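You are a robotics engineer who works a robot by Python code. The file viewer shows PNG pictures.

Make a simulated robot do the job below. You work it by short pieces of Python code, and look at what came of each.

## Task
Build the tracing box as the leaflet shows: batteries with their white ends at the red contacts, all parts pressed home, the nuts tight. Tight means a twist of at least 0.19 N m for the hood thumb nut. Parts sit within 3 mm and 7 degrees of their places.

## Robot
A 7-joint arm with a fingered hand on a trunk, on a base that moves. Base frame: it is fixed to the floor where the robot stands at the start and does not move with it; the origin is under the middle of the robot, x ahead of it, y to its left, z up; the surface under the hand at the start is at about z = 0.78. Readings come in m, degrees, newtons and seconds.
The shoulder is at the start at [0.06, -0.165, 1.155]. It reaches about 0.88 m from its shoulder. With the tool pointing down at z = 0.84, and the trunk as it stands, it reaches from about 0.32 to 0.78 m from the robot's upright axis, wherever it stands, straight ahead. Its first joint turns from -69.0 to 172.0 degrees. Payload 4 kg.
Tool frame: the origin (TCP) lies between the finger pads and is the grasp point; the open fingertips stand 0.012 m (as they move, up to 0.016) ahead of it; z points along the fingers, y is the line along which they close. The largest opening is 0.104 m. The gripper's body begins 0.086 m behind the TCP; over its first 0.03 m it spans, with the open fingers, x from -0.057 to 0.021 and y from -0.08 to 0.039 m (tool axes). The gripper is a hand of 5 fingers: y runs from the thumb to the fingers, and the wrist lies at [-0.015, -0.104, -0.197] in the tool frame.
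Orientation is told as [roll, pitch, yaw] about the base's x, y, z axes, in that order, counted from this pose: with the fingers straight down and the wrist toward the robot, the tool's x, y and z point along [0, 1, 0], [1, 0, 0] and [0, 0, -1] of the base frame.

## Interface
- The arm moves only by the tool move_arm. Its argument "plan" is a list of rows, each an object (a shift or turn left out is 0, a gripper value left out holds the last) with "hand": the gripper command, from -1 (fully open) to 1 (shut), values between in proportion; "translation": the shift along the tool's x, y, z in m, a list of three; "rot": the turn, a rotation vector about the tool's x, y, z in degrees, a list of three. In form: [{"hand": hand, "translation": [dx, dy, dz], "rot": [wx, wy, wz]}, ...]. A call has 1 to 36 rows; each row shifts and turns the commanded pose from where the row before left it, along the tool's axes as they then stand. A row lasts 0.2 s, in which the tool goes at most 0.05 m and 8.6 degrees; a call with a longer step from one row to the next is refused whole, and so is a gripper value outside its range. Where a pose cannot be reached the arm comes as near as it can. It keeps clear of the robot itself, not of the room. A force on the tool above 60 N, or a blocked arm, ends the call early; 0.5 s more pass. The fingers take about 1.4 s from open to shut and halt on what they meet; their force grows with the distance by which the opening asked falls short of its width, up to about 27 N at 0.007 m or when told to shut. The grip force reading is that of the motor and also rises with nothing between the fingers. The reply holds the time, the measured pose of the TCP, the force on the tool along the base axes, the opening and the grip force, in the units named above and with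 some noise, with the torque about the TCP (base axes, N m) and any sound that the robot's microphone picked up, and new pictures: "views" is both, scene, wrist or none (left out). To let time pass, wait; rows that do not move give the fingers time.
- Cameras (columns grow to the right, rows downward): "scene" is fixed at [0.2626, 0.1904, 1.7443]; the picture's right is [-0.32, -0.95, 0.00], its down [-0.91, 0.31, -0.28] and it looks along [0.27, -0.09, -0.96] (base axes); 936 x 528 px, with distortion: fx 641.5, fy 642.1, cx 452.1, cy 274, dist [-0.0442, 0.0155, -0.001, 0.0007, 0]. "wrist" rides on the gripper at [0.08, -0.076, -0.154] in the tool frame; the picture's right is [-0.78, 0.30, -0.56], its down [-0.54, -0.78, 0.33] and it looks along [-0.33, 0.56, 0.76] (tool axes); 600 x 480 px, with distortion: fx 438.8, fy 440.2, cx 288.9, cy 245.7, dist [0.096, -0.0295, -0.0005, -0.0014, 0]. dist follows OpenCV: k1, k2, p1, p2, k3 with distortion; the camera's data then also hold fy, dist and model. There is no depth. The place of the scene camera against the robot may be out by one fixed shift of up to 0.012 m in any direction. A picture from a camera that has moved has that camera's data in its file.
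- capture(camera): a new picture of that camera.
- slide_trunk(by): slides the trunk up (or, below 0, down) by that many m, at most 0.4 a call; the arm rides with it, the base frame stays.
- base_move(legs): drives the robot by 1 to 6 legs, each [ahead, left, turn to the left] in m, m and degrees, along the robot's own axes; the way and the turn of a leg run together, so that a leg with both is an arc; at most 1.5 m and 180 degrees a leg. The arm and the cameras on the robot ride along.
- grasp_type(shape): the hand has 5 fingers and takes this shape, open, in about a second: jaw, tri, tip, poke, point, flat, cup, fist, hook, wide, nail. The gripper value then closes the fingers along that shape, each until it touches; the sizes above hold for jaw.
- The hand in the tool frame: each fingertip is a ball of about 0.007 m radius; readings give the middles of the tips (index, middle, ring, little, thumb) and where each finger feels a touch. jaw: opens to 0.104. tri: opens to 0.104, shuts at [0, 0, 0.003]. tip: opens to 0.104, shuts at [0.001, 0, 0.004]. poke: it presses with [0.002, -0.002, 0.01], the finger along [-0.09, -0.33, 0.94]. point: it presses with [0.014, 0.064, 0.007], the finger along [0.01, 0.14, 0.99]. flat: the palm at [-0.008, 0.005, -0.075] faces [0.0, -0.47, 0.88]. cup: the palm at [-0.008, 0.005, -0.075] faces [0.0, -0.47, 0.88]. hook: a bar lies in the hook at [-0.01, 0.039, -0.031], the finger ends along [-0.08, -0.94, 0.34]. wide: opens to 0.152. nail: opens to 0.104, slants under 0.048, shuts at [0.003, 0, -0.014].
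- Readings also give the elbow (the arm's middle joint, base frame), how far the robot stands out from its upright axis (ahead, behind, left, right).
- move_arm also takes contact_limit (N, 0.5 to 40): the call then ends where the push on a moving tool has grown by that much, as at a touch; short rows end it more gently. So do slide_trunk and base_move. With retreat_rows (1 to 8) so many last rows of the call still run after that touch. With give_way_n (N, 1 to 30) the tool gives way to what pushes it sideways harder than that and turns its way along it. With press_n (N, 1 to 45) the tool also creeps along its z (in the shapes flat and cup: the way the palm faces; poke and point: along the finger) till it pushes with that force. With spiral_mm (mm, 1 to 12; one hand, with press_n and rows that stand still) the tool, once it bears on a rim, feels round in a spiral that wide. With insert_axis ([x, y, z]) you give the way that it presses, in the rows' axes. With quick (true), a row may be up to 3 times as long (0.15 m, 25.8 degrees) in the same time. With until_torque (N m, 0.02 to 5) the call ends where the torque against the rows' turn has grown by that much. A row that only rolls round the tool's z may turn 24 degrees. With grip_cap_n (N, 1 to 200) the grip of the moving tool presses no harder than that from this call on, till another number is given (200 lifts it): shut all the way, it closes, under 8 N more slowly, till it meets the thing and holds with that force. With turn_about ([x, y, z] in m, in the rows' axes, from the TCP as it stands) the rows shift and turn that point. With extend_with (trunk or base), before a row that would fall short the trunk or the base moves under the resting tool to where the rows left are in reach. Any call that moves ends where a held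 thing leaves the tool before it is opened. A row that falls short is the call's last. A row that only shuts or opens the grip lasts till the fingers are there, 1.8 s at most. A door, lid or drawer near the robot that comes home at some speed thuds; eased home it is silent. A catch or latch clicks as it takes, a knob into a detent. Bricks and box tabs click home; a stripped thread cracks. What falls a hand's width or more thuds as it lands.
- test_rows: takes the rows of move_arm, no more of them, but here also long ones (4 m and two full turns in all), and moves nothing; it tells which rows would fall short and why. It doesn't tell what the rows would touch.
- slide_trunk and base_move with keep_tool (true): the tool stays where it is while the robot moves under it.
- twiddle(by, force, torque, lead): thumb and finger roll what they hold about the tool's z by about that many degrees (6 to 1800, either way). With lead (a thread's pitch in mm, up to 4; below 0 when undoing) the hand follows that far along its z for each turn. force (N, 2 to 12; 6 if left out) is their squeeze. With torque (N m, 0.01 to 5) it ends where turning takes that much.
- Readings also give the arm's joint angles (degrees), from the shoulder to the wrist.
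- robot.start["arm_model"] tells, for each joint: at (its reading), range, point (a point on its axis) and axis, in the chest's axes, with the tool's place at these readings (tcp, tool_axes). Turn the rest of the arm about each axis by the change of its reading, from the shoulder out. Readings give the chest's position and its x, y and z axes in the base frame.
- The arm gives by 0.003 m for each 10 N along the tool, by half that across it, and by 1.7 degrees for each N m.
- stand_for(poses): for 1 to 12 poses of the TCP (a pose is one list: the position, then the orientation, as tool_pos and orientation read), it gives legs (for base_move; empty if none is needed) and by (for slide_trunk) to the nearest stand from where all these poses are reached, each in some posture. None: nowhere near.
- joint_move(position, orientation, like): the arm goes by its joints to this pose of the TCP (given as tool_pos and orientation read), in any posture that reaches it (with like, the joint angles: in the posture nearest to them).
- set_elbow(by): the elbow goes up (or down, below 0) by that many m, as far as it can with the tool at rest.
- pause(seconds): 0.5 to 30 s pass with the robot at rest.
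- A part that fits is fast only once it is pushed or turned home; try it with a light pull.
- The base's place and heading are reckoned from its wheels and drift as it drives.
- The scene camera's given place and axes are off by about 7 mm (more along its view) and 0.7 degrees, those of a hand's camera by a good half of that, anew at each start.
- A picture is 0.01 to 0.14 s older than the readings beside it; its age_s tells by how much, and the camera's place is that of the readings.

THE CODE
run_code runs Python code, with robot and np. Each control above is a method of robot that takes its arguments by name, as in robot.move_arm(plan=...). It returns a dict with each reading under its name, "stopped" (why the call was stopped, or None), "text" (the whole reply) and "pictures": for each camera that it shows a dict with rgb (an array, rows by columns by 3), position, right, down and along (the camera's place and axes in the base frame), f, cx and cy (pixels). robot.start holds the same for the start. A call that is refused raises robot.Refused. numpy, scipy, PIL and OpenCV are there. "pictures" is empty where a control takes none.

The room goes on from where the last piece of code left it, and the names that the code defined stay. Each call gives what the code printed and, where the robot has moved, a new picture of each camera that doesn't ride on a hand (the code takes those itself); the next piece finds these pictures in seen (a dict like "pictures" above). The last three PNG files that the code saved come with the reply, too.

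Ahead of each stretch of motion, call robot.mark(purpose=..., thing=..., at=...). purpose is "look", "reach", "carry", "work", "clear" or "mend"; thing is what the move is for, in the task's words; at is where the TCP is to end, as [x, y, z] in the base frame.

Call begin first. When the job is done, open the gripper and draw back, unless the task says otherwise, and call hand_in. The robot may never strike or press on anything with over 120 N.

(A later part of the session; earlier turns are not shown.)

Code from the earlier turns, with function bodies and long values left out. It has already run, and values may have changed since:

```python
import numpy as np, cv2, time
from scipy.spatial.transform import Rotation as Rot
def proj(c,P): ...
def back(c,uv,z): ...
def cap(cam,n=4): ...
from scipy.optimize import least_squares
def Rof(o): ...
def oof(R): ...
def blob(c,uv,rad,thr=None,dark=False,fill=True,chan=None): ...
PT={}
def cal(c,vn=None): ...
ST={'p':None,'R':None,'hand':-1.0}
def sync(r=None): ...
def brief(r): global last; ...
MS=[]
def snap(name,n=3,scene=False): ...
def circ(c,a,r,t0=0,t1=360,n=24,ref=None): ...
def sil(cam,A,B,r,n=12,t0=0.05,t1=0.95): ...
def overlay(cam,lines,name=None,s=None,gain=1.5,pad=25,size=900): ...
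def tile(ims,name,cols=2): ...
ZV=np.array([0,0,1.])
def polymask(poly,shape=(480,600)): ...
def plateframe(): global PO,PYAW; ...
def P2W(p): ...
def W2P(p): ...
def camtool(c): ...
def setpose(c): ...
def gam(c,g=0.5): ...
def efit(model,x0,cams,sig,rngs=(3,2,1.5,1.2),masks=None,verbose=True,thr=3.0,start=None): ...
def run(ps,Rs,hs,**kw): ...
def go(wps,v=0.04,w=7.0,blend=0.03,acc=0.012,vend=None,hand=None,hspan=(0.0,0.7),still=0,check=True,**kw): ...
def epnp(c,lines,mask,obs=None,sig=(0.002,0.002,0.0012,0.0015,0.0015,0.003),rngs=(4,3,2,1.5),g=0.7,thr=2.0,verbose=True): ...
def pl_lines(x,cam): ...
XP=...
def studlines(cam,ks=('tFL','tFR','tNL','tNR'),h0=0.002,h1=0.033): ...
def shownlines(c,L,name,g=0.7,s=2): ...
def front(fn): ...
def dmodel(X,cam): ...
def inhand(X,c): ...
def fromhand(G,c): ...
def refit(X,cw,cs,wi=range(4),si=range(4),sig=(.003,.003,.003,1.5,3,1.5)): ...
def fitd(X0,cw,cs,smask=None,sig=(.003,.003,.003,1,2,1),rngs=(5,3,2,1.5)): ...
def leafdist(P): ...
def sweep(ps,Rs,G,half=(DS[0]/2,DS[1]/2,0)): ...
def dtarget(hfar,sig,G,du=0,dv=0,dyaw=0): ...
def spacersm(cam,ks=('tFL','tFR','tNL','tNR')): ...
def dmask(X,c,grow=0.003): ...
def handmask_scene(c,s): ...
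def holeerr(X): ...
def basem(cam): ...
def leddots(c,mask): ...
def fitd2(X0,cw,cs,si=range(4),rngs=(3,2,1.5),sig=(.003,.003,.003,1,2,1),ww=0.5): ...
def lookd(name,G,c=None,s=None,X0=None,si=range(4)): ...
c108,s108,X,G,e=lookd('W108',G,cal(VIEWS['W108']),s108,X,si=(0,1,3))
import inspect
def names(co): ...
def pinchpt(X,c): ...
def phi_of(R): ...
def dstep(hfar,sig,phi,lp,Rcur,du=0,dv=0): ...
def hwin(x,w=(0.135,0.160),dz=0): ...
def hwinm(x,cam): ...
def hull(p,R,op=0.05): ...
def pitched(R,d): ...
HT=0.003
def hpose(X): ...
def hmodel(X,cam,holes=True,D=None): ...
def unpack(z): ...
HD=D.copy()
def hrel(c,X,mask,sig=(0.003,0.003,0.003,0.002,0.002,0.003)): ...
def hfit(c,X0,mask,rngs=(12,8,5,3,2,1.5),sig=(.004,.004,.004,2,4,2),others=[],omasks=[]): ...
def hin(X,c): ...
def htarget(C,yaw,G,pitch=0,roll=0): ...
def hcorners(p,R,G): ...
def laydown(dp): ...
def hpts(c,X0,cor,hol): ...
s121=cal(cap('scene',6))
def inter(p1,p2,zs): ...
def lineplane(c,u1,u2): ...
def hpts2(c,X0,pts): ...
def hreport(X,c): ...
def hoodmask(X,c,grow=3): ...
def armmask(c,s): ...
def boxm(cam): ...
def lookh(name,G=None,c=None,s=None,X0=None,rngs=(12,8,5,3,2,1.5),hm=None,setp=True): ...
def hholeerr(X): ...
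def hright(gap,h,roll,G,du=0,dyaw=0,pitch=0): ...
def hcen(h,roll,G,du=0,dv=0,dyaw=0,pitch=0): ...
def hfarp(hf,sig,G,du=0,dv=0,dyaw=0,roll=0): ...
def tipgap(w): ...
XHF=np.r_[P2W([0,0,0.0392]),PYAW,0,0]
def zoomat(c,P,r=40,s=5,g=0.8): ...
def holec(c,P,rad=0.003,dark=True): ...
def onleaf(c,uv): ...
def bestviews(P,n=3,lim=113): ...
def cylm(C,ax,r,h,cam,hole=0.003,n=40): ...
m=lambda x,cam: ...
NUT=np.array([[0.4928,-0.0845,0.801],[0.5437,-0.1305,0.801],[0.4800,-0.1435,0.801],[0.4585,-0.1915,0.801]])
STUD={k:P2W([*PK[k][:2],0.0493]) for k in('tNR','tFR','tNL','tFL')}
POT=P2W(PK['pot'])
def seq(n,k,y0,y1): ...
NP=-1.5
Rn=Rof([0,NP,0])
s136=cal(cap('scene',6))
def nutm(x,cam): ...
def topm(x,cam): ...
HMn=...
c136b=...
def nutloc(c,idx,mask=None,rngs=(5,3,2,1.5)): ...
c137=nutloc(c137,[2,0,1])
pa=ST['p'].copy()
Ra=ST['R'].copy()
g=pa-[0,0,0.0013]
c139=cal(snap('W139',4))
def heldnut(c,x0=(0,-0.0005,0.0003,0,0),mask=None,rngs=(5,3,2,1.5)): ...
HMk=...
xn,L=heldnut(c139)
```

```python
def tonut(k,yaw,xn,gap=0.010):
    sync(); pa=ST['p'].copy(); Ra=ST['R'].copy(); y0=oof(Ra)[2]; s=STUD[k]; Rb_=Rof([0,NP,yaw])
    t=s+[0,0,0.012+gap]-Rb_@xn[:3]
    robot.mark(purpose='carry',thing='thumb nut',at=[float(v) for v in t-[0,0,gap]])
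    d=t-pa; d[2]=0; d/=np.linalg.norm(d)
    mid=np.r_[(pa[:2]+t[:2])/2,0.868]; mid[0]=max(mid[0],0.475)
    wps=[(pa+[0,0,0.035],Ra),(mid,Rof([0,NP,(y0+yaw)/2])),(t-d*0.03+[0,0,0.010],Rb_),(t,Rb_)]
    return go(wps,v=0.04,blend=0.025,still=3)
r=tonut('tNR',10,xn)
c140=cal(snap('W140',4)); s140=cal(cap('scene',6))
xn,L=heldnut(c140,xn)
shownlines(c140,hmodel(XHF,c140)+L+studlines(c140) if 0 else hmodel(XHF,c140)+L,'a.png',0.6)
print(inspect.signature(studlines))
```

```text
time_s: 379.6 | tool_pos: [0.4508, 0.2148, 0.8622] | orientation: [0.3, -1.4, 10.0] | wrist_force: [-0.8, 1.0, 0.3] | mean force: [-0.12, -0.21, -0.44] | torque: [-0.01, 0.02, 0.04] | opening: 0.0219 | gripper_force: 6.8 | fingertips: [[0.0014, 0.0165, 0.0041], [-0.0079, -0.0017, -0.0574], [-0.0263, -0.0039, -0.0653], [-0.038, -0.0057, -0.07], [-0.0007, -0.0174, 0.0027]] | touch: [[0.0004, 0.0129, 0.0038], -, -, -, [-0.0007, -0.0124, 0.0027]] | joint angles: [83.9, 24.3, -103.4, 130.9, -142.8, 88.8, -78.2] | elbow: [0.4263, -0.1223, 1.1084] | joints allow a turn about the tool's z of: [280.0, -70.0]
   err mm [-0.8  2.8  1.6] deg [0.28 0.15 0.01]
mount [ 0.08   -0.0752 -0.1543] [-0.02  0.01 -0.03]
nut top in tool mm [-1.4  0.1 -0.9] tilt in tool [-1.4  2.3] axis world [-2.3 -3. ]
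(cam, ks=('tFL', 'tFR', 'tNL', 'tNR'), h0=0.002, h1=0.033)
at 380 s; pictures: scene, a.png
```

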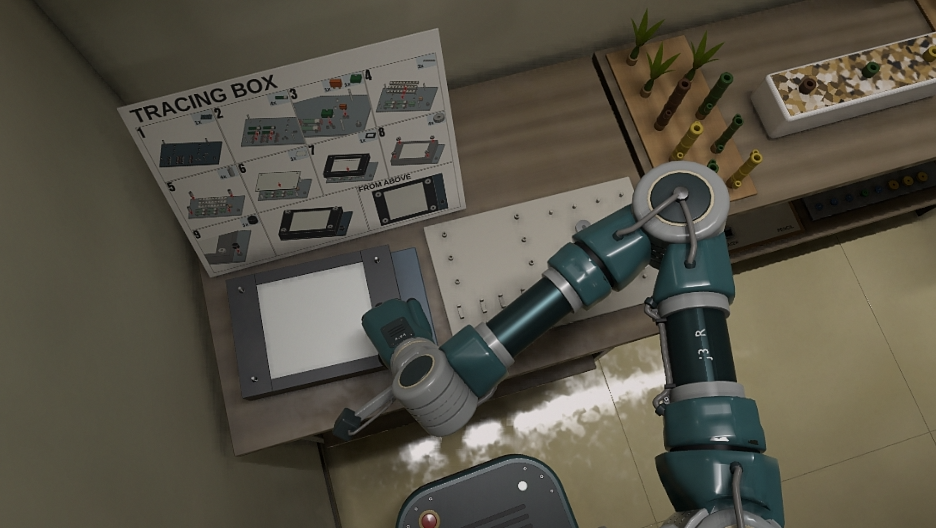

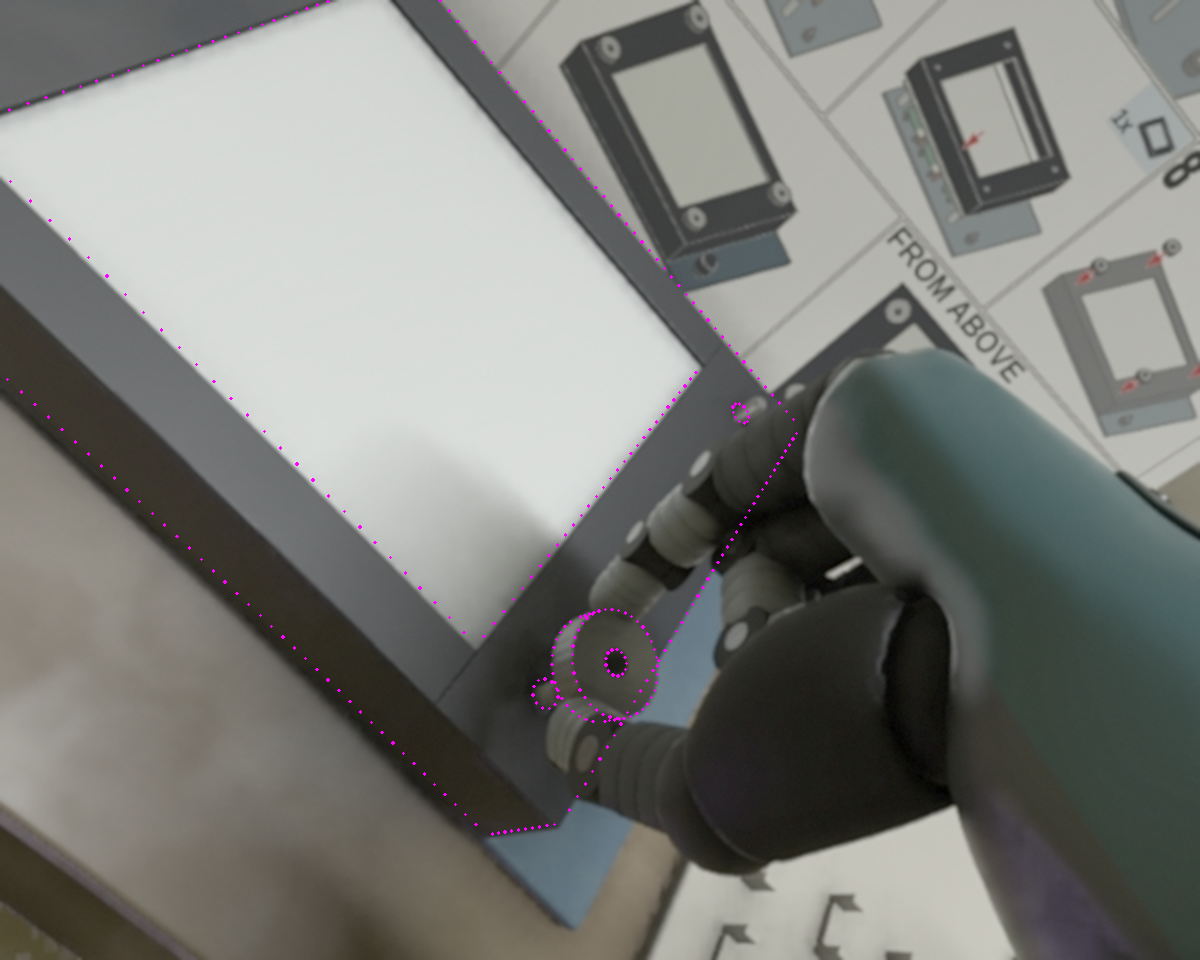

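```python
XHF=efit(hmodel,XHF,[gam(s136,0.6)],(.002,.002,.00005,0.5,0.005,0.005),rngs=(2,1.5,1.2),thr=2); print(W2P(XHF[:3]),XHF[3]-PYAW)
def seatm(cam):
    C,Rb=hpose(XHF); a,b,a2,b2,hh=HD; o=Rb.T@(cam['position']-C); L=[]
    def ln(p,q,n): return C+np.linspace(np.array(p,float),np.array(q,float),n+2)[1:-1]@Rb.T
    for s in(1,-1):
        if s*o[0]<a: L.append(ln([s*a,-b,-0.0003],[s*a,b,-0.0003],50))
        if s*o[1]<b: L.append(ln([-a,s*b,-0.0003],[a,s*b,-0.0003],40))
        d=-0.0003 if s*o[0]>a2 else -HT; L.append(ln([s*a2,-b2,d],[s*a2,b2,d],40))
        d=-0.0003 if s*o[1]>b2 else -HT; L.append(ln([-a2,s*b2,d],[a2,s*b2,d],40))
    L+=pl_lines(XP,cam)
    for k in STUD:
        if k not in DONE: L+=sil(cam,STUD[k]-[0,0,0.009],STUD[k]-[0,0,0.001],0.00285,5)
    return L
DONE=[]
def nutmask(c,L):
    return cv2.dilate(polymask([tuple(q) for q in cv2.convexHull(proj(c,np.concatenate(L)).astype(np.float32))[:,0]],(480,600)).astype(np.uint8),np.ones((9,9),np.uint8))>0
def boxloc(c,extra=None):
    m=HMk|hoodbase(c)|(extra if extra is not None else False)
    c=epnp(c,front(seatm),HMk|(extra if extra is not None else False),rngs=(5,3,2,1.5),g=0.6,thr=2,sig=(0.002,0.002,0.002,0.002,0.002,0.003))
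    print('tool',camtool(c)[0].round(4),last['tool_pos']); return c
def hoodbase(c): return False
def nuterr(c,xn,k):
    p,R=camtool(c); ax=R@Rot.from_euler('xy',xn[3:5],degrees=True).as_matrix()@[0,0,-1]; B=p+R@xn[:3]-ax*0.012
    print('nut bottom - stud top mm',((B-STUD[k])*1000).round(1)); return B-STUD[k]
c140b=boxloc(c140,nutmask(c140,L)); xn=np.array([-0.0015,0.0003,-0.0004,-0.7,1.5]); e=nuterr(c140b,xn,'tNR')
shownlines(c140b,front(seatm)(c140b),'a.png',0.6)
overlay(gam(c140b,0.45),sil(c140b,STUD['tNR']-[0,0,0.010],STUD['tNR'],0.00285,8)+[circ(STUD['tNR']-[0,0,0.0101],ZV,0.0038,n=20)],'b.png',gain=1.3,size=800,pad=25)
```

```text
efit n [282] med px 0.15 [ 5.3040e-01  3.0580e-01  8.2830e-01 -6.2759e+00  1.0000e-04 -1.0000e-04]
[-0.00137261 -0.00011222  0.03920309] 0.05224238576495299
epnp n 227 med 0.13 mm [ 0.2  0.6 -0.1] deg [-0.12  0.15  0.11] {}
tool [0.4517 0.2153 0.8622] [0.4508, 0.2148, 0.8622]
nut bottom - stud top mm [-0.1  3.7 12.2]
at 380 s; pictures: a.png, b.png
```

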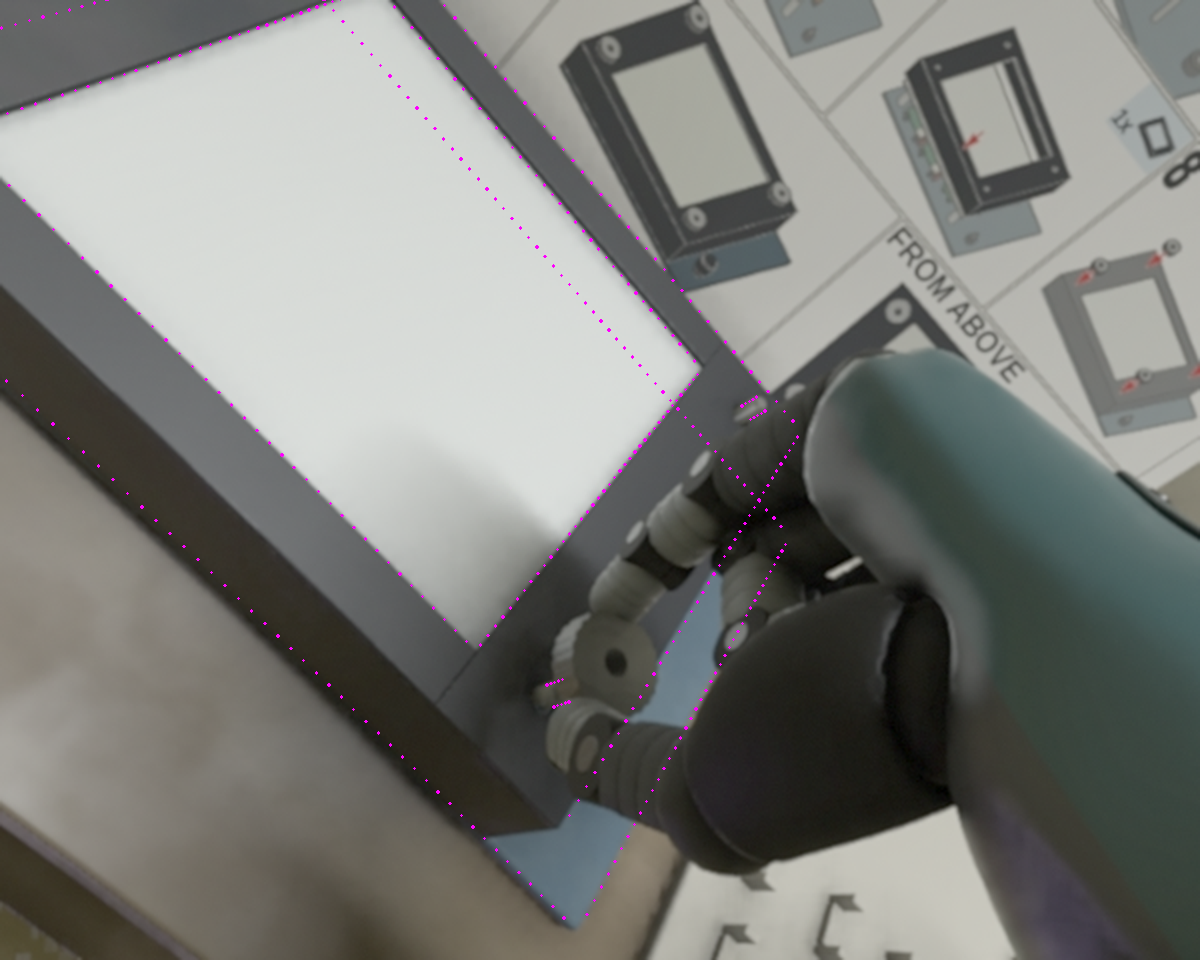

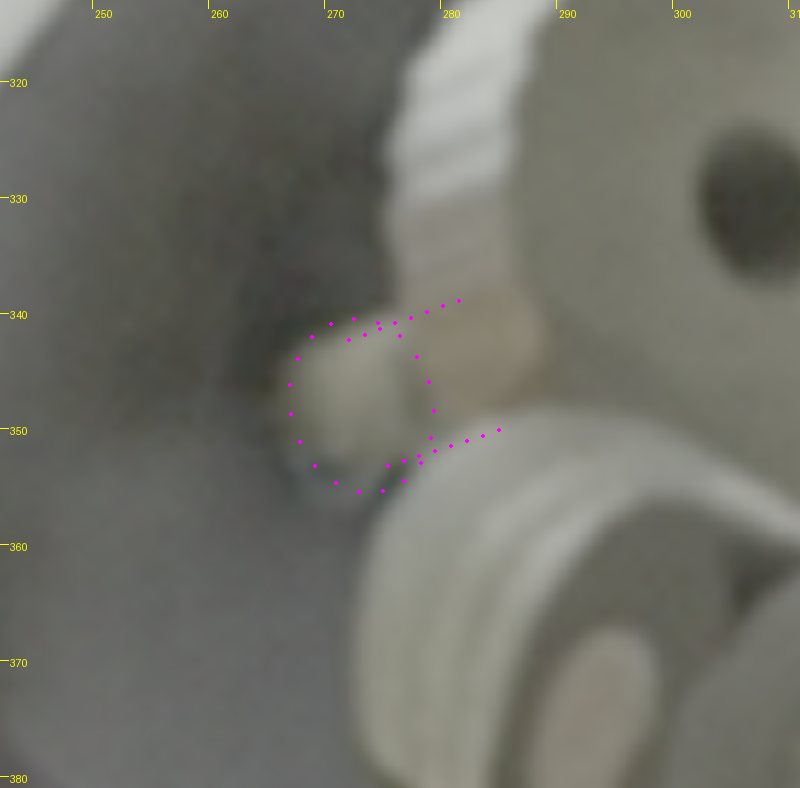

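```python
def shiftof(sa,sb,P,r=9,g=0.8):
    u=proj(sa,P); A=gam(sa,g)['rgb'].astype(np.float32).mean(2); B=gam(sb,g)['rgb'].astype(np.float32).mean(2)
    ta=cv2.getRectSubPix(A,(2*r+1,)*2,tuple(map(float,u))); ta=(ta-ta.mean())/ta.std()
    def f(d):
        t=cv2.getRectSubPix(B,(2*r+1,)*2,(float(u[0]+d[0]),float(u[1]+d[1]))); return ((t-t.mean())/t.std()-ta).ravel()
    d=least_squares(f,[0.1,0.1],diff_step=None,x_scale=1,jac=lambda d:np.stack([(f(d+e*0.25)-f(d-e*0.25))/0.5 for e in np.eye(2)],1)).x
    return ((back(sb,u+d,P[2])-P)*1000).round(2)[:2]
for nm,P,r_ in (('pot',POT-[0,0,0.006],8),('cFR',PT['cFR'],6),('cNR',P2W([-0.089,-0.165,0]),6),('mat',PT['cmN'],6)):
    print(nm,shiftof(s121,s136,P,r_),shiftof(s108,s121,P,r_))
for k in STUD:
    u=blob(s136,proj(s136,STUD[k]),1.8,dark=False); print(k,((back(s136,np.array(u),STUD[k][2])-STUD[k])*1000).round(1))
tile([overlay(gam(s136,0.7),[circ(STUD[k],ZV,0.0022,n=12),circ(STUD[k]-[0,0,0.0101],ZV,0.0038,n=16)],gain=1.1,size=400,pad=5) for k in STUD],'a.png',cols=4)
```

```text
pot [0.03 0.  ] [-0.    0.01]
cFR [-0.06  0.04] [0.03 0.31]
cNR [-0.01 -0.02] [0.01 0.02]
mat [-0.01  0.03] [ 0.1 -0.1]
tNR [-0.3 -0.2  0. ]
tFR [-0.3 -0.1  0. ]
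tNL [-0.3  0.   0. ]
tFL [ 0.6 -0.1  0. ]
at 380 s; pictures: a.png
```

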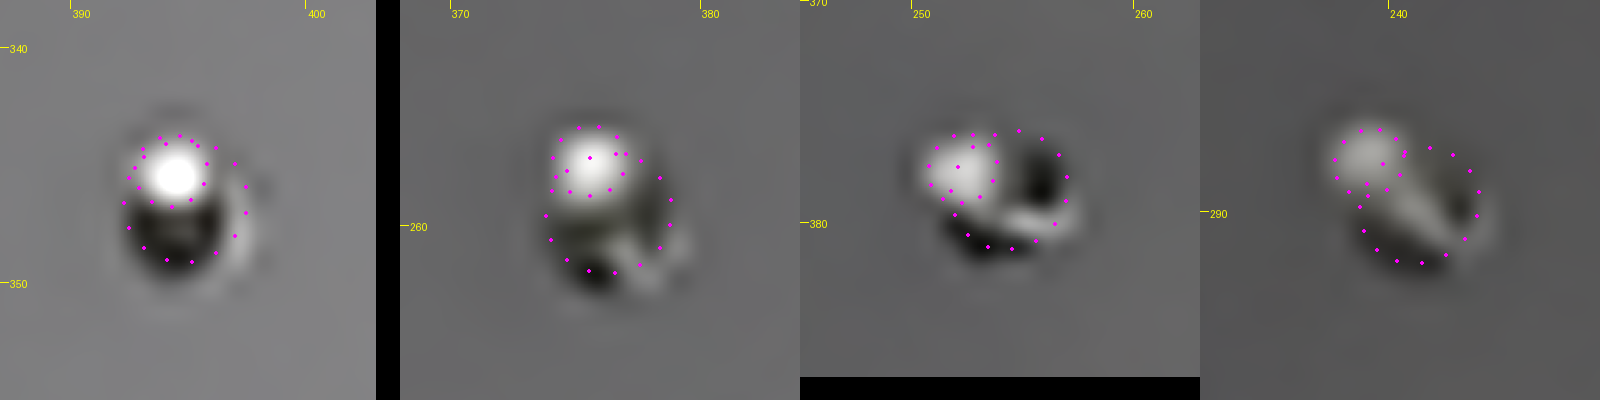

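```python
def relmove(d,n=3,still=2,**kw):
    sync(); pa=ST['p'].copy(); Ra=ST['R'].copy(); d=np.array(d,float)
    ps=[pa+d*[min(1,t*1.5),min(1,t*1.5),t] for t in np.linspace(0,1,n+1)[1:]]; ps+=[ps[-1]]*still
    return run(ps,[Ra]*len(ps),[None]*len(ps),**kw)
def looknut(name,k,xn,fit=True):
    c=cal(snap(name,4)); x,L=heldnut(c,xn); c=boxloc(c,nutmask(c,L))
    # keep the range from the earlier estimate, take the direction from this picture
    p,R=camtool(c); o=R.T@(c['position']-p); d=(x[:3]-o)/np.linalg.norm(x[:3]-o); x[:3]=x[:3]+d*((xn[:3]-x[:3])@d)*0.7; x[3:]=(x[3:]+xn[3:])/2
    e=nuterr(c,x,k); overlay(gam(c,0.55),L+sil(c,STUD[k]-[0,0,0.010],STUD[k],0.00285,8),'a.png',gain=1.2,size=800,pad=40)
    return c,x,e
r=relmove([-0.0002,-0.0018,-0.0075],contact_limit=2.5)
c141,xn,e=looknut('W141','tNR',xn)
```

```text
time_s: 380.9 | tool_pos: [0.4505, 0.2095, 0.8539] | orientation: [0.3, -1.4, 10.0] | wrist_force: [0.5, 0.0, -0.1] | mean force: [0.14, -0.23, -0.32] | torque: [-0.01, 0.0, 0.03] | opening: 0.0215 | gripper_force: 6.8 | fingertips: [[0.0014, 0.0165, 0.0041], [-0.0079, -0.0017, -0.0574], [-0.0263, -0.0039, -0.0653], [-0.038, -0.0057, -0.07], [-0.0007, -0.0174, 0.0027]] | touch: [[-0.0002, 0.0131, 0.0042], -, -, -, [-0.0016, -0.012, 0.0033]] | joint angles: [83.0, 24.9, -104.5, 130.7, -144.5, 87.9, -78.1] | elbow: [0.423, -0.1285, 1.1045] | joints allow a turn about the tool's z of: [280.0, -70.0]
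   err mm [-0.1 -3.5 -0.8] deg [0. 0. 0.]
mount [ 0.0814 -0.0748 -0.1542] [-0.04  0.02 -0.1 ]
nut top in tool mm [-1.4  0.1 -1. ] tilt in tool [-1.   1.9] axis world [-2.  -2.5]
epnp n 213 med 0.14 mm [ 1.1  0.6 -1.4] deg [-0.07  0.13  0.08] {}
tool [0.4522 0.2112 0.8525] [0.4505, 0.2095, 0.8539]
nut bottom - stud top mm [ 0.5 -0.3  2.7]
at 381 s; pictures: scene, a.png
```

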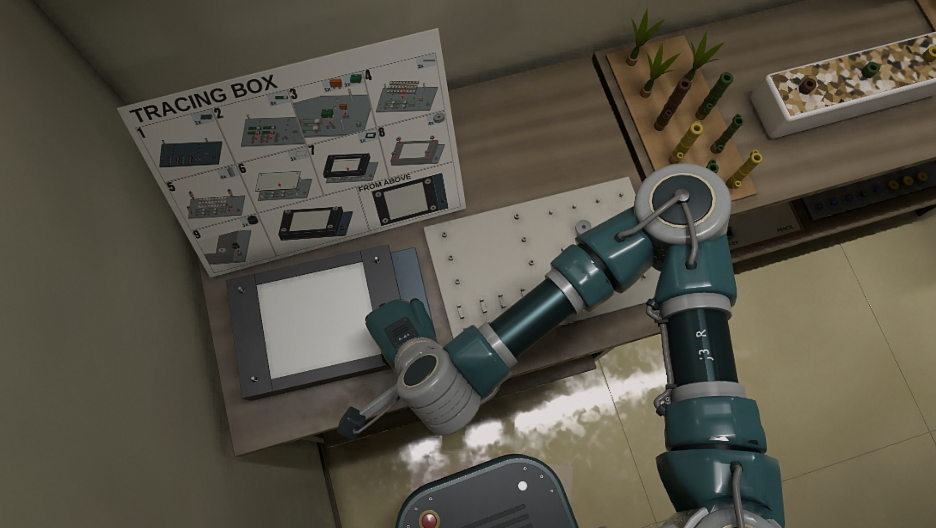

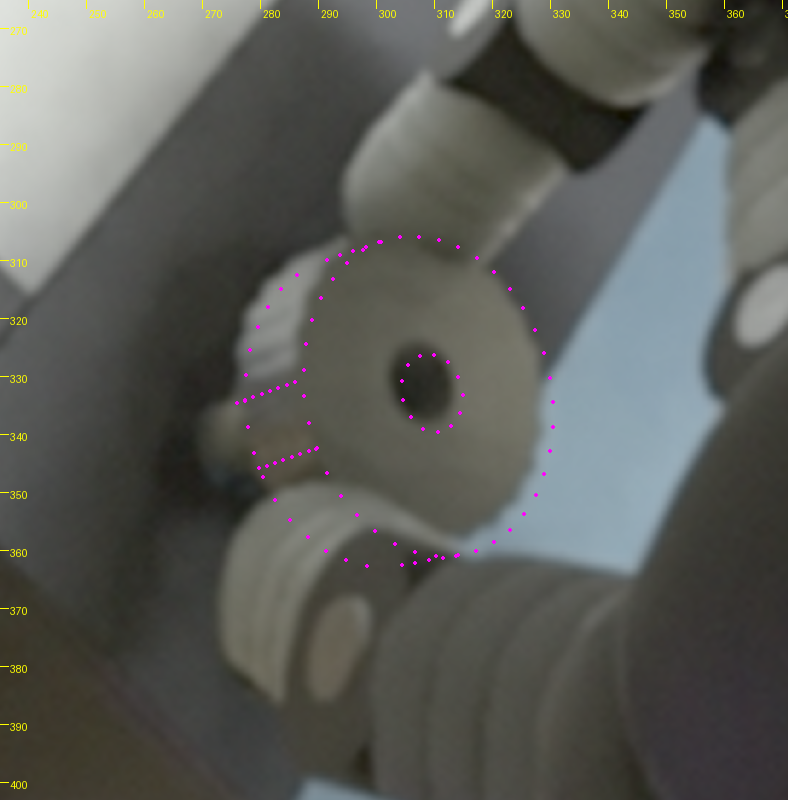

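```python
def looknut(name,k,xn):
    c=cal(snap(name,4)); x,L=heldnut(c,xn); c0=c; c=boxloc(c,nutmask(c,L))
    p,R=camtool(c); o=R.T@(c['position']-p); d=(x[:3]-o)/np.linalg.norm(x[:3]-o); x[:3]=x[:3]+d*((xn[:3]-x[:3])@d)*0.7; x[3:]=(x[3:]+xn[3:])/2
    e=nuterr(c,x,k); ax=R@Rot.from_euler('xy',x[3:5],degrees=True).as_matrix()@[0,0,-1]
    overlay(gam(c,0.55),cylm(p+R@x[:3],ax,0.01225,0.008,c)+sil(c,STUD[k]-[0,0,0.010],STUD[k],0.00285,8),'a.png',gain=1.2,size=800,pad=40)
    return c,x,e
r=relmove([-0.0003,0.0002,-0.007],n=7,still=2,contact_limit=2.0)
c142,x2,e=looknut('W142','tNR',xn)
```

```text
time_s: 383.0 | tool_pos: [0.452, 0.2099, 0.8461] | orientation: [0.3, -1.3, 10.1] | wrist_force: [0.1, 1.8, -0.9] | torque: [0.02, 0.01, -0.02] | opening: 0.0192 | gripper_force: 6.9 | fingertips: [[0.0011, 0.0181, 0.004], [-0.0079, -0.0017, -0.0574], [-0.0263, -0.0039, -0.0653], [-0.038, -0.0057, -0.07], [0.0014, -0.0156, 0.0033]] | touch: [[0.0002, 0.0147, 0.004], -, -, -, [0.0, -0.0114, 0.0032]] | joint angles: [82.3, 25.0, -105.4, 130.4, -145.8, 87.5, -77.8] | elbow: [0.4225, -0.1309, 1.0995] | joints allow a turn about the tool's z of: [280.0, -70.0] | stopped in row 8: the force on the tool changed by as much as was asked; the commanded pose now lies on the row's line, as far along as the tool got
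   err mm [ 1.8  0.2 -0.8] deg [-0.02  0.1   0.1 ]
mount [ 0.0814 -0.0769 -0.1544] [ 0.03  0.14 -0.01]
nut top in tool mm [ 0.3  0.7 -0.2] tilt in tool [-0.2  0. ] axis world [-1.6 -0.5]
epnp n 202 med 0.16 mm [ 0.6  0.3 -1.9] deg [-0.09  0.23  0.07] {}
tool [0.4516 0.2109 0.8447] [0.452, 0.2099, 0.8461]
nut bottom - stud top mm [-0.1  0.9 -5.7]
at 383 s; pictures: scene, a.png
```

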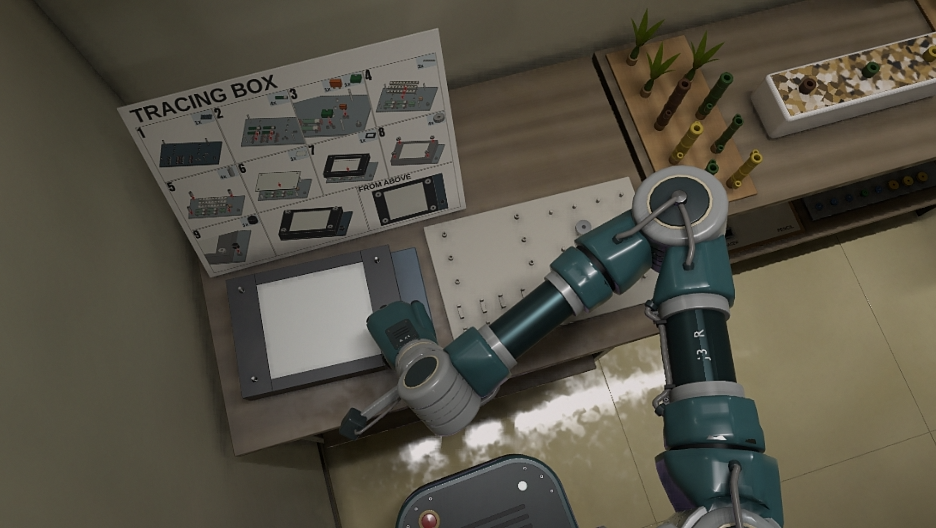

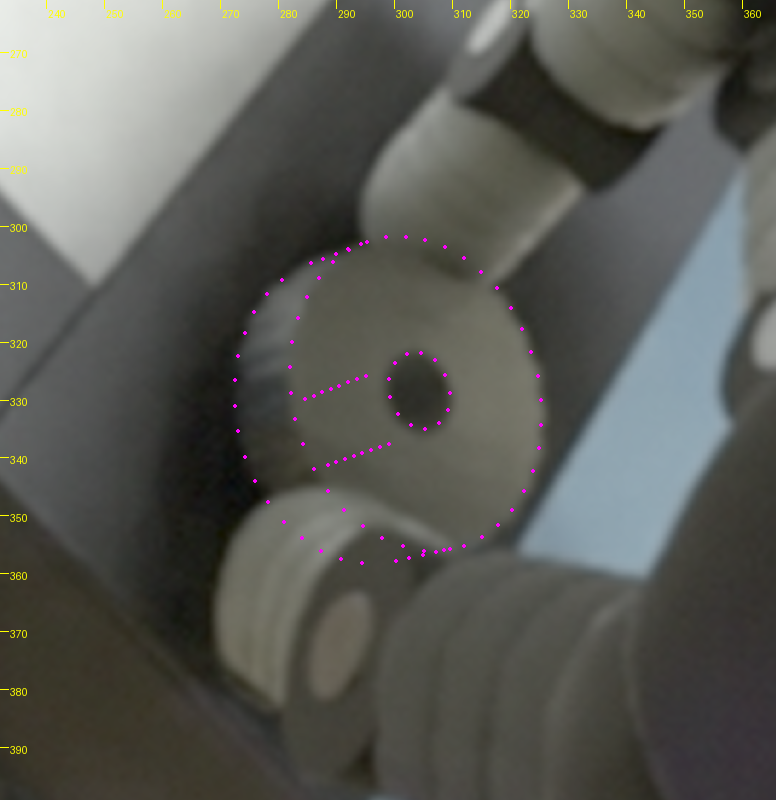

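```python
sync(); ST['p']=ST['p']; pa=ST['p'].copy(); Ra=ST['R'].copy()
robot.mark(purpose='work',thing='thumb nut',at=[float(v) for v in pa])
r=run([pa+[0,0.0005,0]]*5,[Ra]*5,[None]*5,press_n=2.5)
c143,x2,e=looknut('W143','tNR',x2)
```

```text
time_s: 384.2 | tool_pos: [0.4509, 0.212, 0.8442] | orientation: [0.3, -1.4, 10.0] | wrist_force: [-1.1, 1.8, 2.7] | mean force: [-0.22, 1.39, 1.12] | torque: [0.0, 0.02, 0.02] | opening: 0.0188 | gripper_force: 6.7 | fingertips: [[0.0, 0.0187, 0.0036], [-0.0079, -0.0017, -0.0574], [-0.0263, -0.0039, -0.0653], [-0.038, -0.0057, -0.07], [0.001, -0.0171, 0.0032]] | touch: [[0.0001, 0.0126, 0.0039], -, -, -, [-0.0013, -0.0117, 0.0033]] | joint angles: [82.1, 24.8, -105.6, 130.0, -146.0, 87.3, -77.8] | elbow: [0.423, -0.1289, 1.0964] | joints allow a turn about the tool's z of: [280.0, -70.0]
   err mm [-1.1  1.6 -1.9] deg [ 0.02 -0.1  -0.1 ]
mount [ 0.0787 -0.0759 -0.1541] [-0.01  0.08 -0.05]
nut top in tool mm [-1.2  0.9 -0.1] tilt in tool [ 0.4 -1.5] axis world [-1.2  1.1]
epnp n 197 med 0.17 mm [ 0.9  1.  -1. ] deg [-0.06  0.14  0.11] {}
tool [0.4521 0.2113 0.8432] [0.4509, 0.212, 0.8442]
nut bottom - stud top mm [ 0.6 -0.2 -6.7]
at 384 s; pictures: scene, a.png
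```

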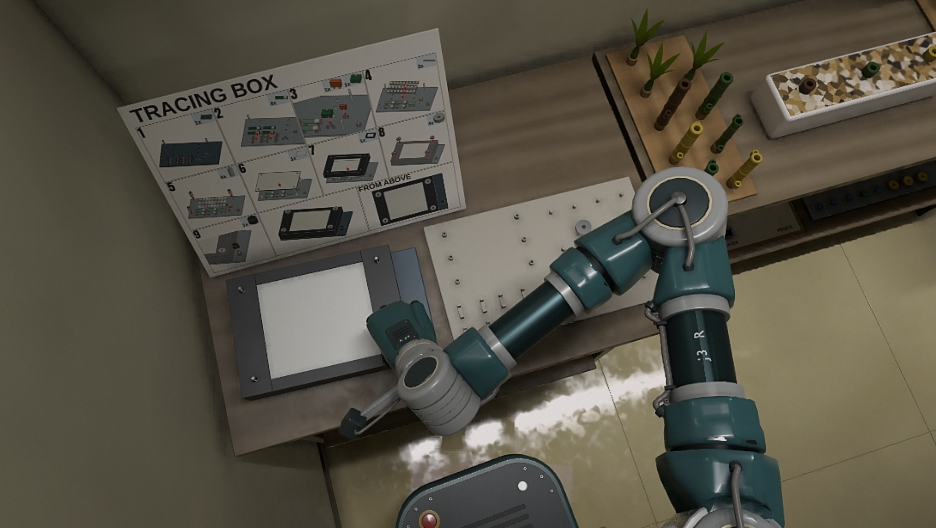

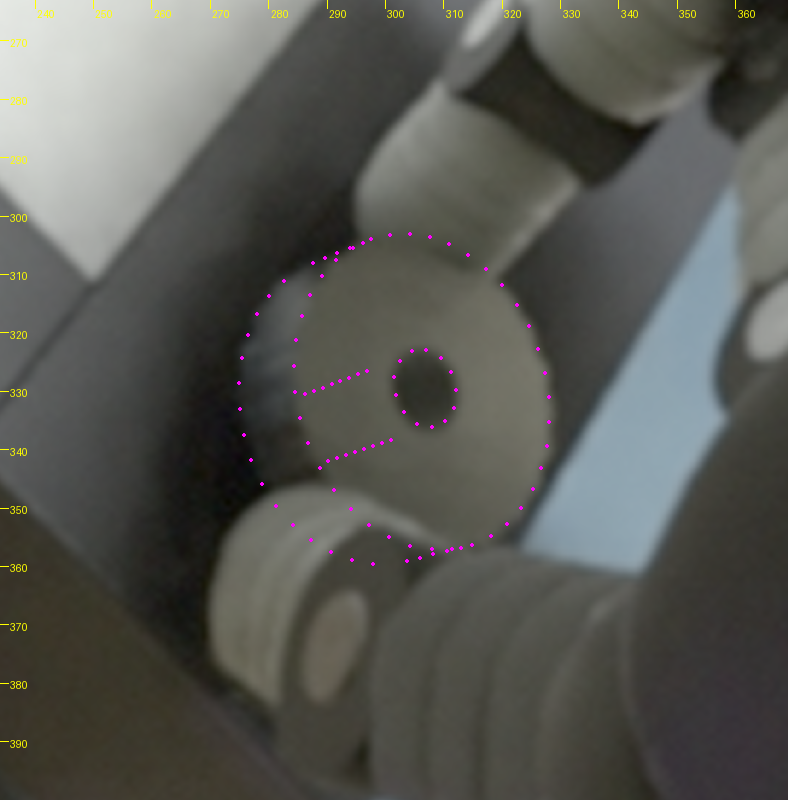

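```python
r=robot.twiddle(by=360,force=6,torque=0.25,lead=1.0); sync(r); print(r['text'])
c144=cal(snap('W144',4)); 
def nutz(c,k,z0,mask=None):
    c=boxloc(c,nutmask(c,cylm(np.r_[STUD[k][:2],z0],ZV,0.0135,0.01,c)))
    x=efit(nutm,np.r_[STUD[k][:2],z0],[gam(c,0.7)],[0.0002,0.0002,0.003],masks=[HMk if mask is None else mask],rngs=(5,3,2,1.5),thr=1.5,verbose=False)
    p,R=camtool(c); print('nut top over hood mm %.2f'%((x[2]-XHF[2])*1000),'xy',((x[:2]-STUD[k][:2])*1000).round(1),'in tool',(R.T@(x-p)*1000).round(1))
    overlay(gam(c,0.55),nutm(x,c),'a.png',gain=1.2,size=800,pad=40); return c,x
nutz(c143,'tNR',0.8436); c144,xz=nutz(c144,'tNR',0.8426)
```

```text
time_s: 402.8
tool_pos: [0.4512, 0.2106, 0.8429]
orientation: [0.3, -1.4, 10.0]
wrist_force: [0.7, -0.5, -0.1]
torque: [0.01, -0.01, -0.02]
opening: 0.0259
gripper_force: 0.2
shape: tip
fingertips: [[0.0053, 0.0213, 0.0039], [-0.0088, -0.0032, -0.0514], [-0.0255, -0.0057, -0.06], [-0.0361, -0.0068, -0.0652], [-0.0041, -0.0203, 0.0038]]
joint angles: [81.9, 24.8, -105.7, 130.1, -146.3, 87.3, -77.7]
elbow: [0.4246, -0.1271, 1.0979]
trunk travel left (down, up): [-0.642, 0.268]
robot x, y, heading: [0.0475, 0.1621, 0.2]
stands out: [0.447, 0.24, 0.24, 0.36]
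chest position: [0.0521, 0.1611, 1.1477]
chest axes: [[1.0, 0.0038, -0.0024], [-0.0038, 1.0, 0.0016], [0.0024, -0.0015, 1.0]]
fingers rolled: 360.0
strokes: 9
mount [ 0.0788 -0.076  -0.1513] [ 0.01  0.08 -0.08]
epnp n 196 med 0.17 mm [-0.   0.   0.1] deg [-0.03  0.04 -0.01] {}
tool [0.4521 0.2113 0.8433] [0.4509, 0.212, 0.8442]
nut top over hood mm 15.96 xy [0. 0.] in tool [-0.8  0.5 -0.9]
epnp n 195 med 0.17 mm [0.4 0.5 0. ] deg [-0.07  0.17  0.07] {}
tool [0.4516 0.2109 0.8415] [0.4509, 0.212, 0.8442]
nut top over hood mm 14.28 xy [-0.1  0.1] in tool [-0.4  0.9 -1.1]
at 403 s; pictures: scene, a.png
```

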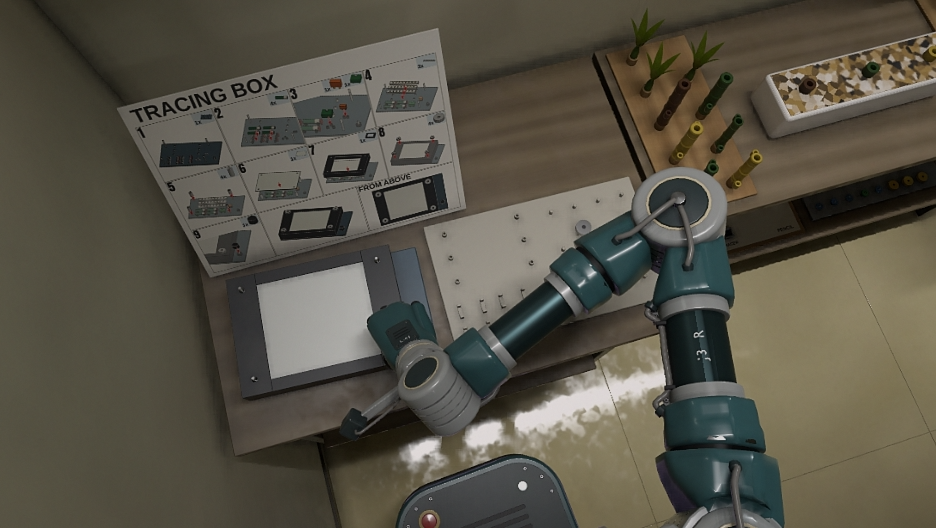

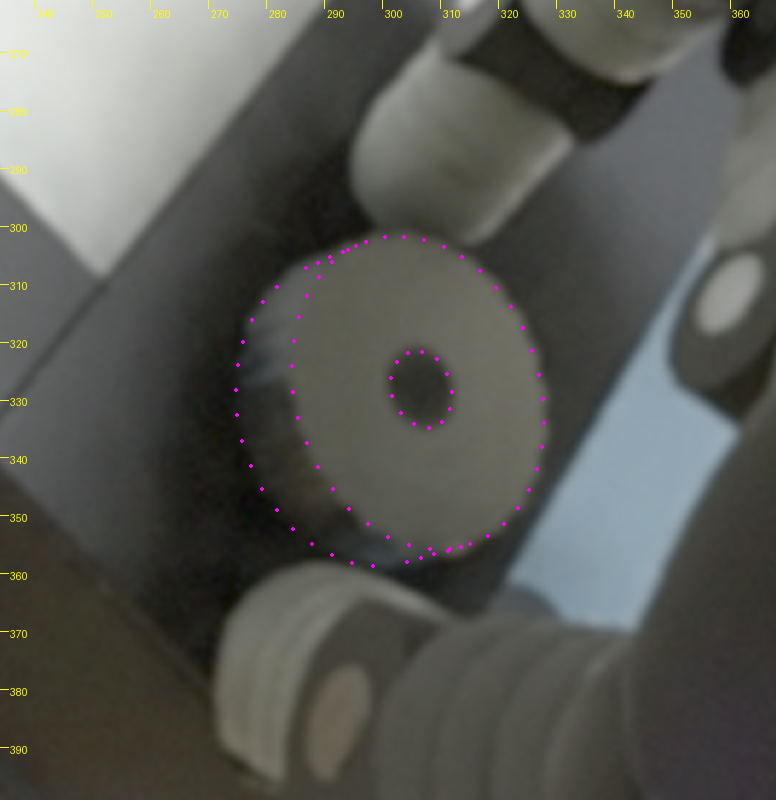

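```python
del MS[-1]; brief(r)
r=robot.twiddle(by=1200,force=6,torque=0.25,lead=0.6); brief(r); sync(r); print(r['text'].split('chest axes')[1])
c145,xz=nutz(cal(snap('W145',4)),'tNR',0.8405)
s145=cal(cap('scene',6)); print(shiftof(s136,s145,STUD['tFL'],8),shiftof(s136,s145,STUD['tNL'],8))
```

```text
time_s: 402.8 | tool_pos: [0.4512, 0.2106, 0.8429] | orientation: [0.3, -1.4, 10.0] | wrist_force: [0.7, -0.5, -0.1] | torque: [0.01, -0.01, -0.02] | opening: 0.0259 | gripper_force: 0.2 | fingertips: [[0.0053, 0.0213, 0.0039], [-0.0088, -0.0032, -0.0514], [-0.0255, -0.0057, -0.06], [-0.0361, -0.0068, -0.0652], [-0.0041, -0.0203, 0.0038]] | joint angles: [81.9, 24.8, -105.7, 130.1, -146.3, 87.3, -77.7] | elbow: [0.4246, -0.1271, 1.0979] | fingers rolled: 360.0 | strokes: 9
time_s: 484.7 | tool_pos: [0.4424, 0.2056, 0.8362] | orientation: [0.9, -0.6, -71.1] | wrist_force: [-1.8, 1.1, 1.4] | mean force: [-0.76, -2.28, 1.75] | torque: [0.07, 0.03, 0.07] | opening: 0.0343 | gripper_force: 0.0 | fingertips: [[-0.0004, 0.0235, 0.0042], [-0.01, -0.0039, -0.0471], [-0.0254, -0.0068, -0.0559], [-0.0354, -0.0073, -0.0625], [-0.0013, -0.0239, 0.0036]] | touch: [-, -, -, -, [0.0023, -0.0251, 0.0109]] | joint angles: [89.5, 2.1, -109.6, 106.3, -99.3, 108.8, -3.2] | elbow: [0.4504, 0.0036, 1.1392] | fingers rolled: 927.0 | strokes: 21 | stopped: it turns too hard, or the strokes slip, at about 0.15 N m
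: [[1.0, 0.0018, -0.0022], [-0.0018, 1.0, 0.0005], [0.0022, -0.0005, 1.0]]
fingers rolled: 927.0
strokes: 21
stopped: it turns too hard, or the strokes slip, at about 0.15 N m
mount [ 0.0799 -0.0737 -0.1557] [-0.12  0.03 -0.14]
epnp n 137 med 0.13 mm [-0.7  4.   2.2] deg [-0.   -0.12 -0.54] {}
tool [0.4417 0.2077 0.84  ] [0.4424, 0.2056, 0.8362]
nut top over hood mm 11.00 xy [0.2 0.1] in tool [11.5  0.7  0.9]
[0.42 0.59] [ 0.1  -0.47]
at 485 s; pictures: scene, a.png
```

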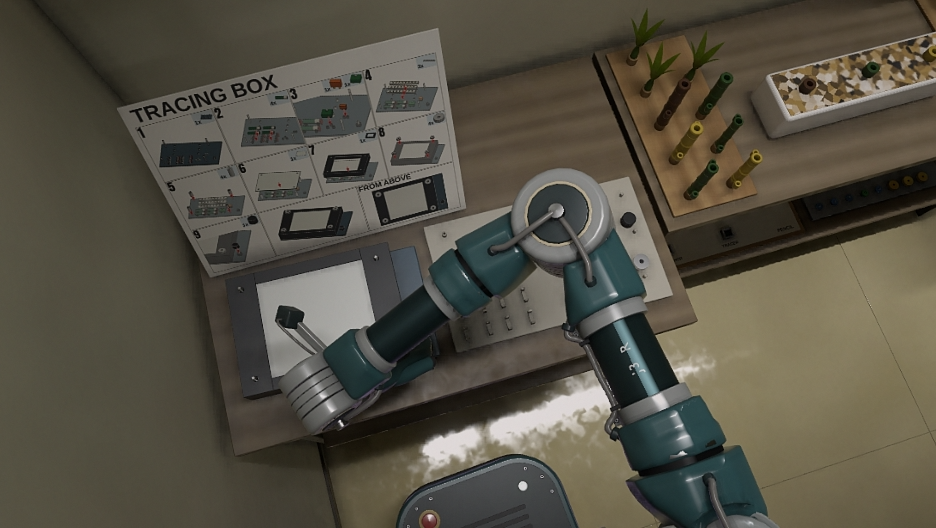

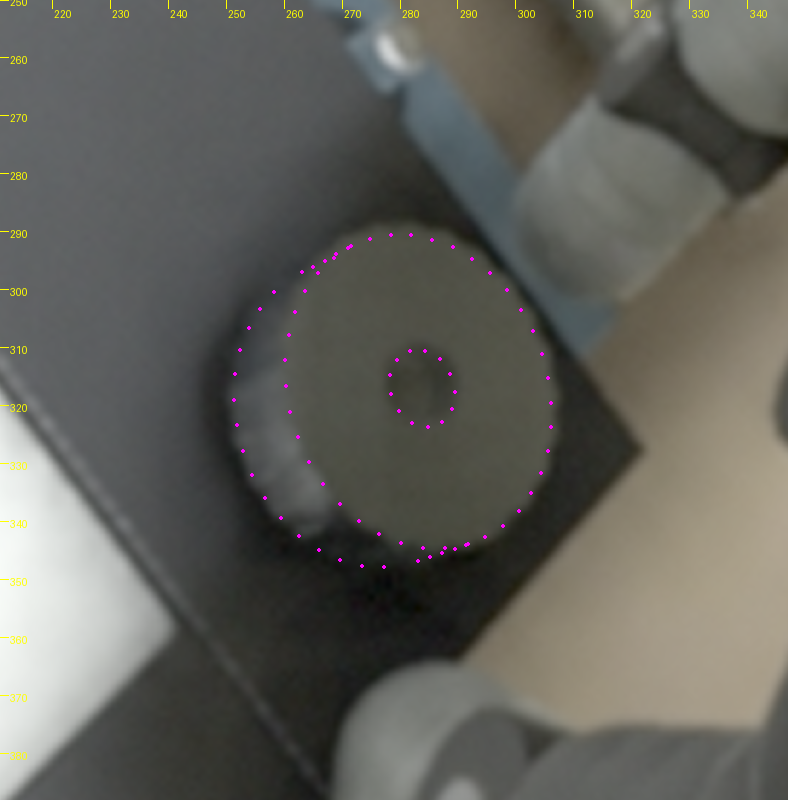

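```python
print(type(XP),np.round(XP,4)); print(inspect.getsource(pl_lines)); 
BOX0=dict(PO=PO.copy(),PYAW=PYAW,XP=np.array(XP).copy(),STUD={k:v.copy() for k,v in STUD.items()},POT=POT.copy(),XHF=XHF.copy(),s=s136)
def studpix(s,P):
    u=blob(s,proj(s,P),3.0,dark=False); u=blob(s,u,1.8,dark=False); return back(s,np.array(u),P[2])
B0={k:studpix(s136,STUD[k]) for k in STUD}
for k in('tFR','tNL','tFL'): print(k,((studpix(s145,STUD[k])-B0[k])*1000).round(2))
print(shiftof(s136,s145,PT['cFR'],6))
Xn=efit(hmodel,XHF,[gam(s145,0.6)],(.003,.003,.00005,1,0.005,0.005),masks=[armmask(c145,s145)],rngs=(3,2,1.5,1.2),thr=2); print((Xn-XHF)*[1000,1000,1000,1,1,1])
overlay(gam(s145,0.6),hmodel(Xn,s145)+pl_lines(XP,s145),'b.png',gain=1.2,size=1200,pad=15)
shownlines(c145,front(seatm)(c145),'a.png',0.5)
```

```text
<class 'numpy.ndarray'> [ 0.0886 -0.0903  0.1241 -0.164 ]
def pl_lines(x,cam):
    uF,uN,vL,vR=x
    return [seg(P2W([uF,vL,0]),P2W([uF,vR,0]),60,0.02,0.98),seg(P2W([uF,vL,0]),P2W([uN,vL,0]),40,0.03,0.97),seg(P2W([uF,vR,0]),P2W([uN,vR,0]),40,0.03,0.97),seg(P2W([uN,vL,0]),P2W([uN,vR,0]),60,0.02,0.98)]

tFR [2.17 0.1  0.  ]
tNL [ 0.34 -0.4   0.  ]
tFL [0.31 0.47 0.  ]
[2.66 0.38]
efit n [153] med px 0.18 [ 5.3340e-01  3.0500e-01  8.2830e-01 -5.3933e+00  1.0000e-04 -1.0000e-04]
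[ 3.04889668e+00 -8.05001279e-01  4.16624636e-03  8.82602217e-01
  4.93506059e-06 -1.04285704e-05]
at 485 s; pictures: b.png, a.png
```

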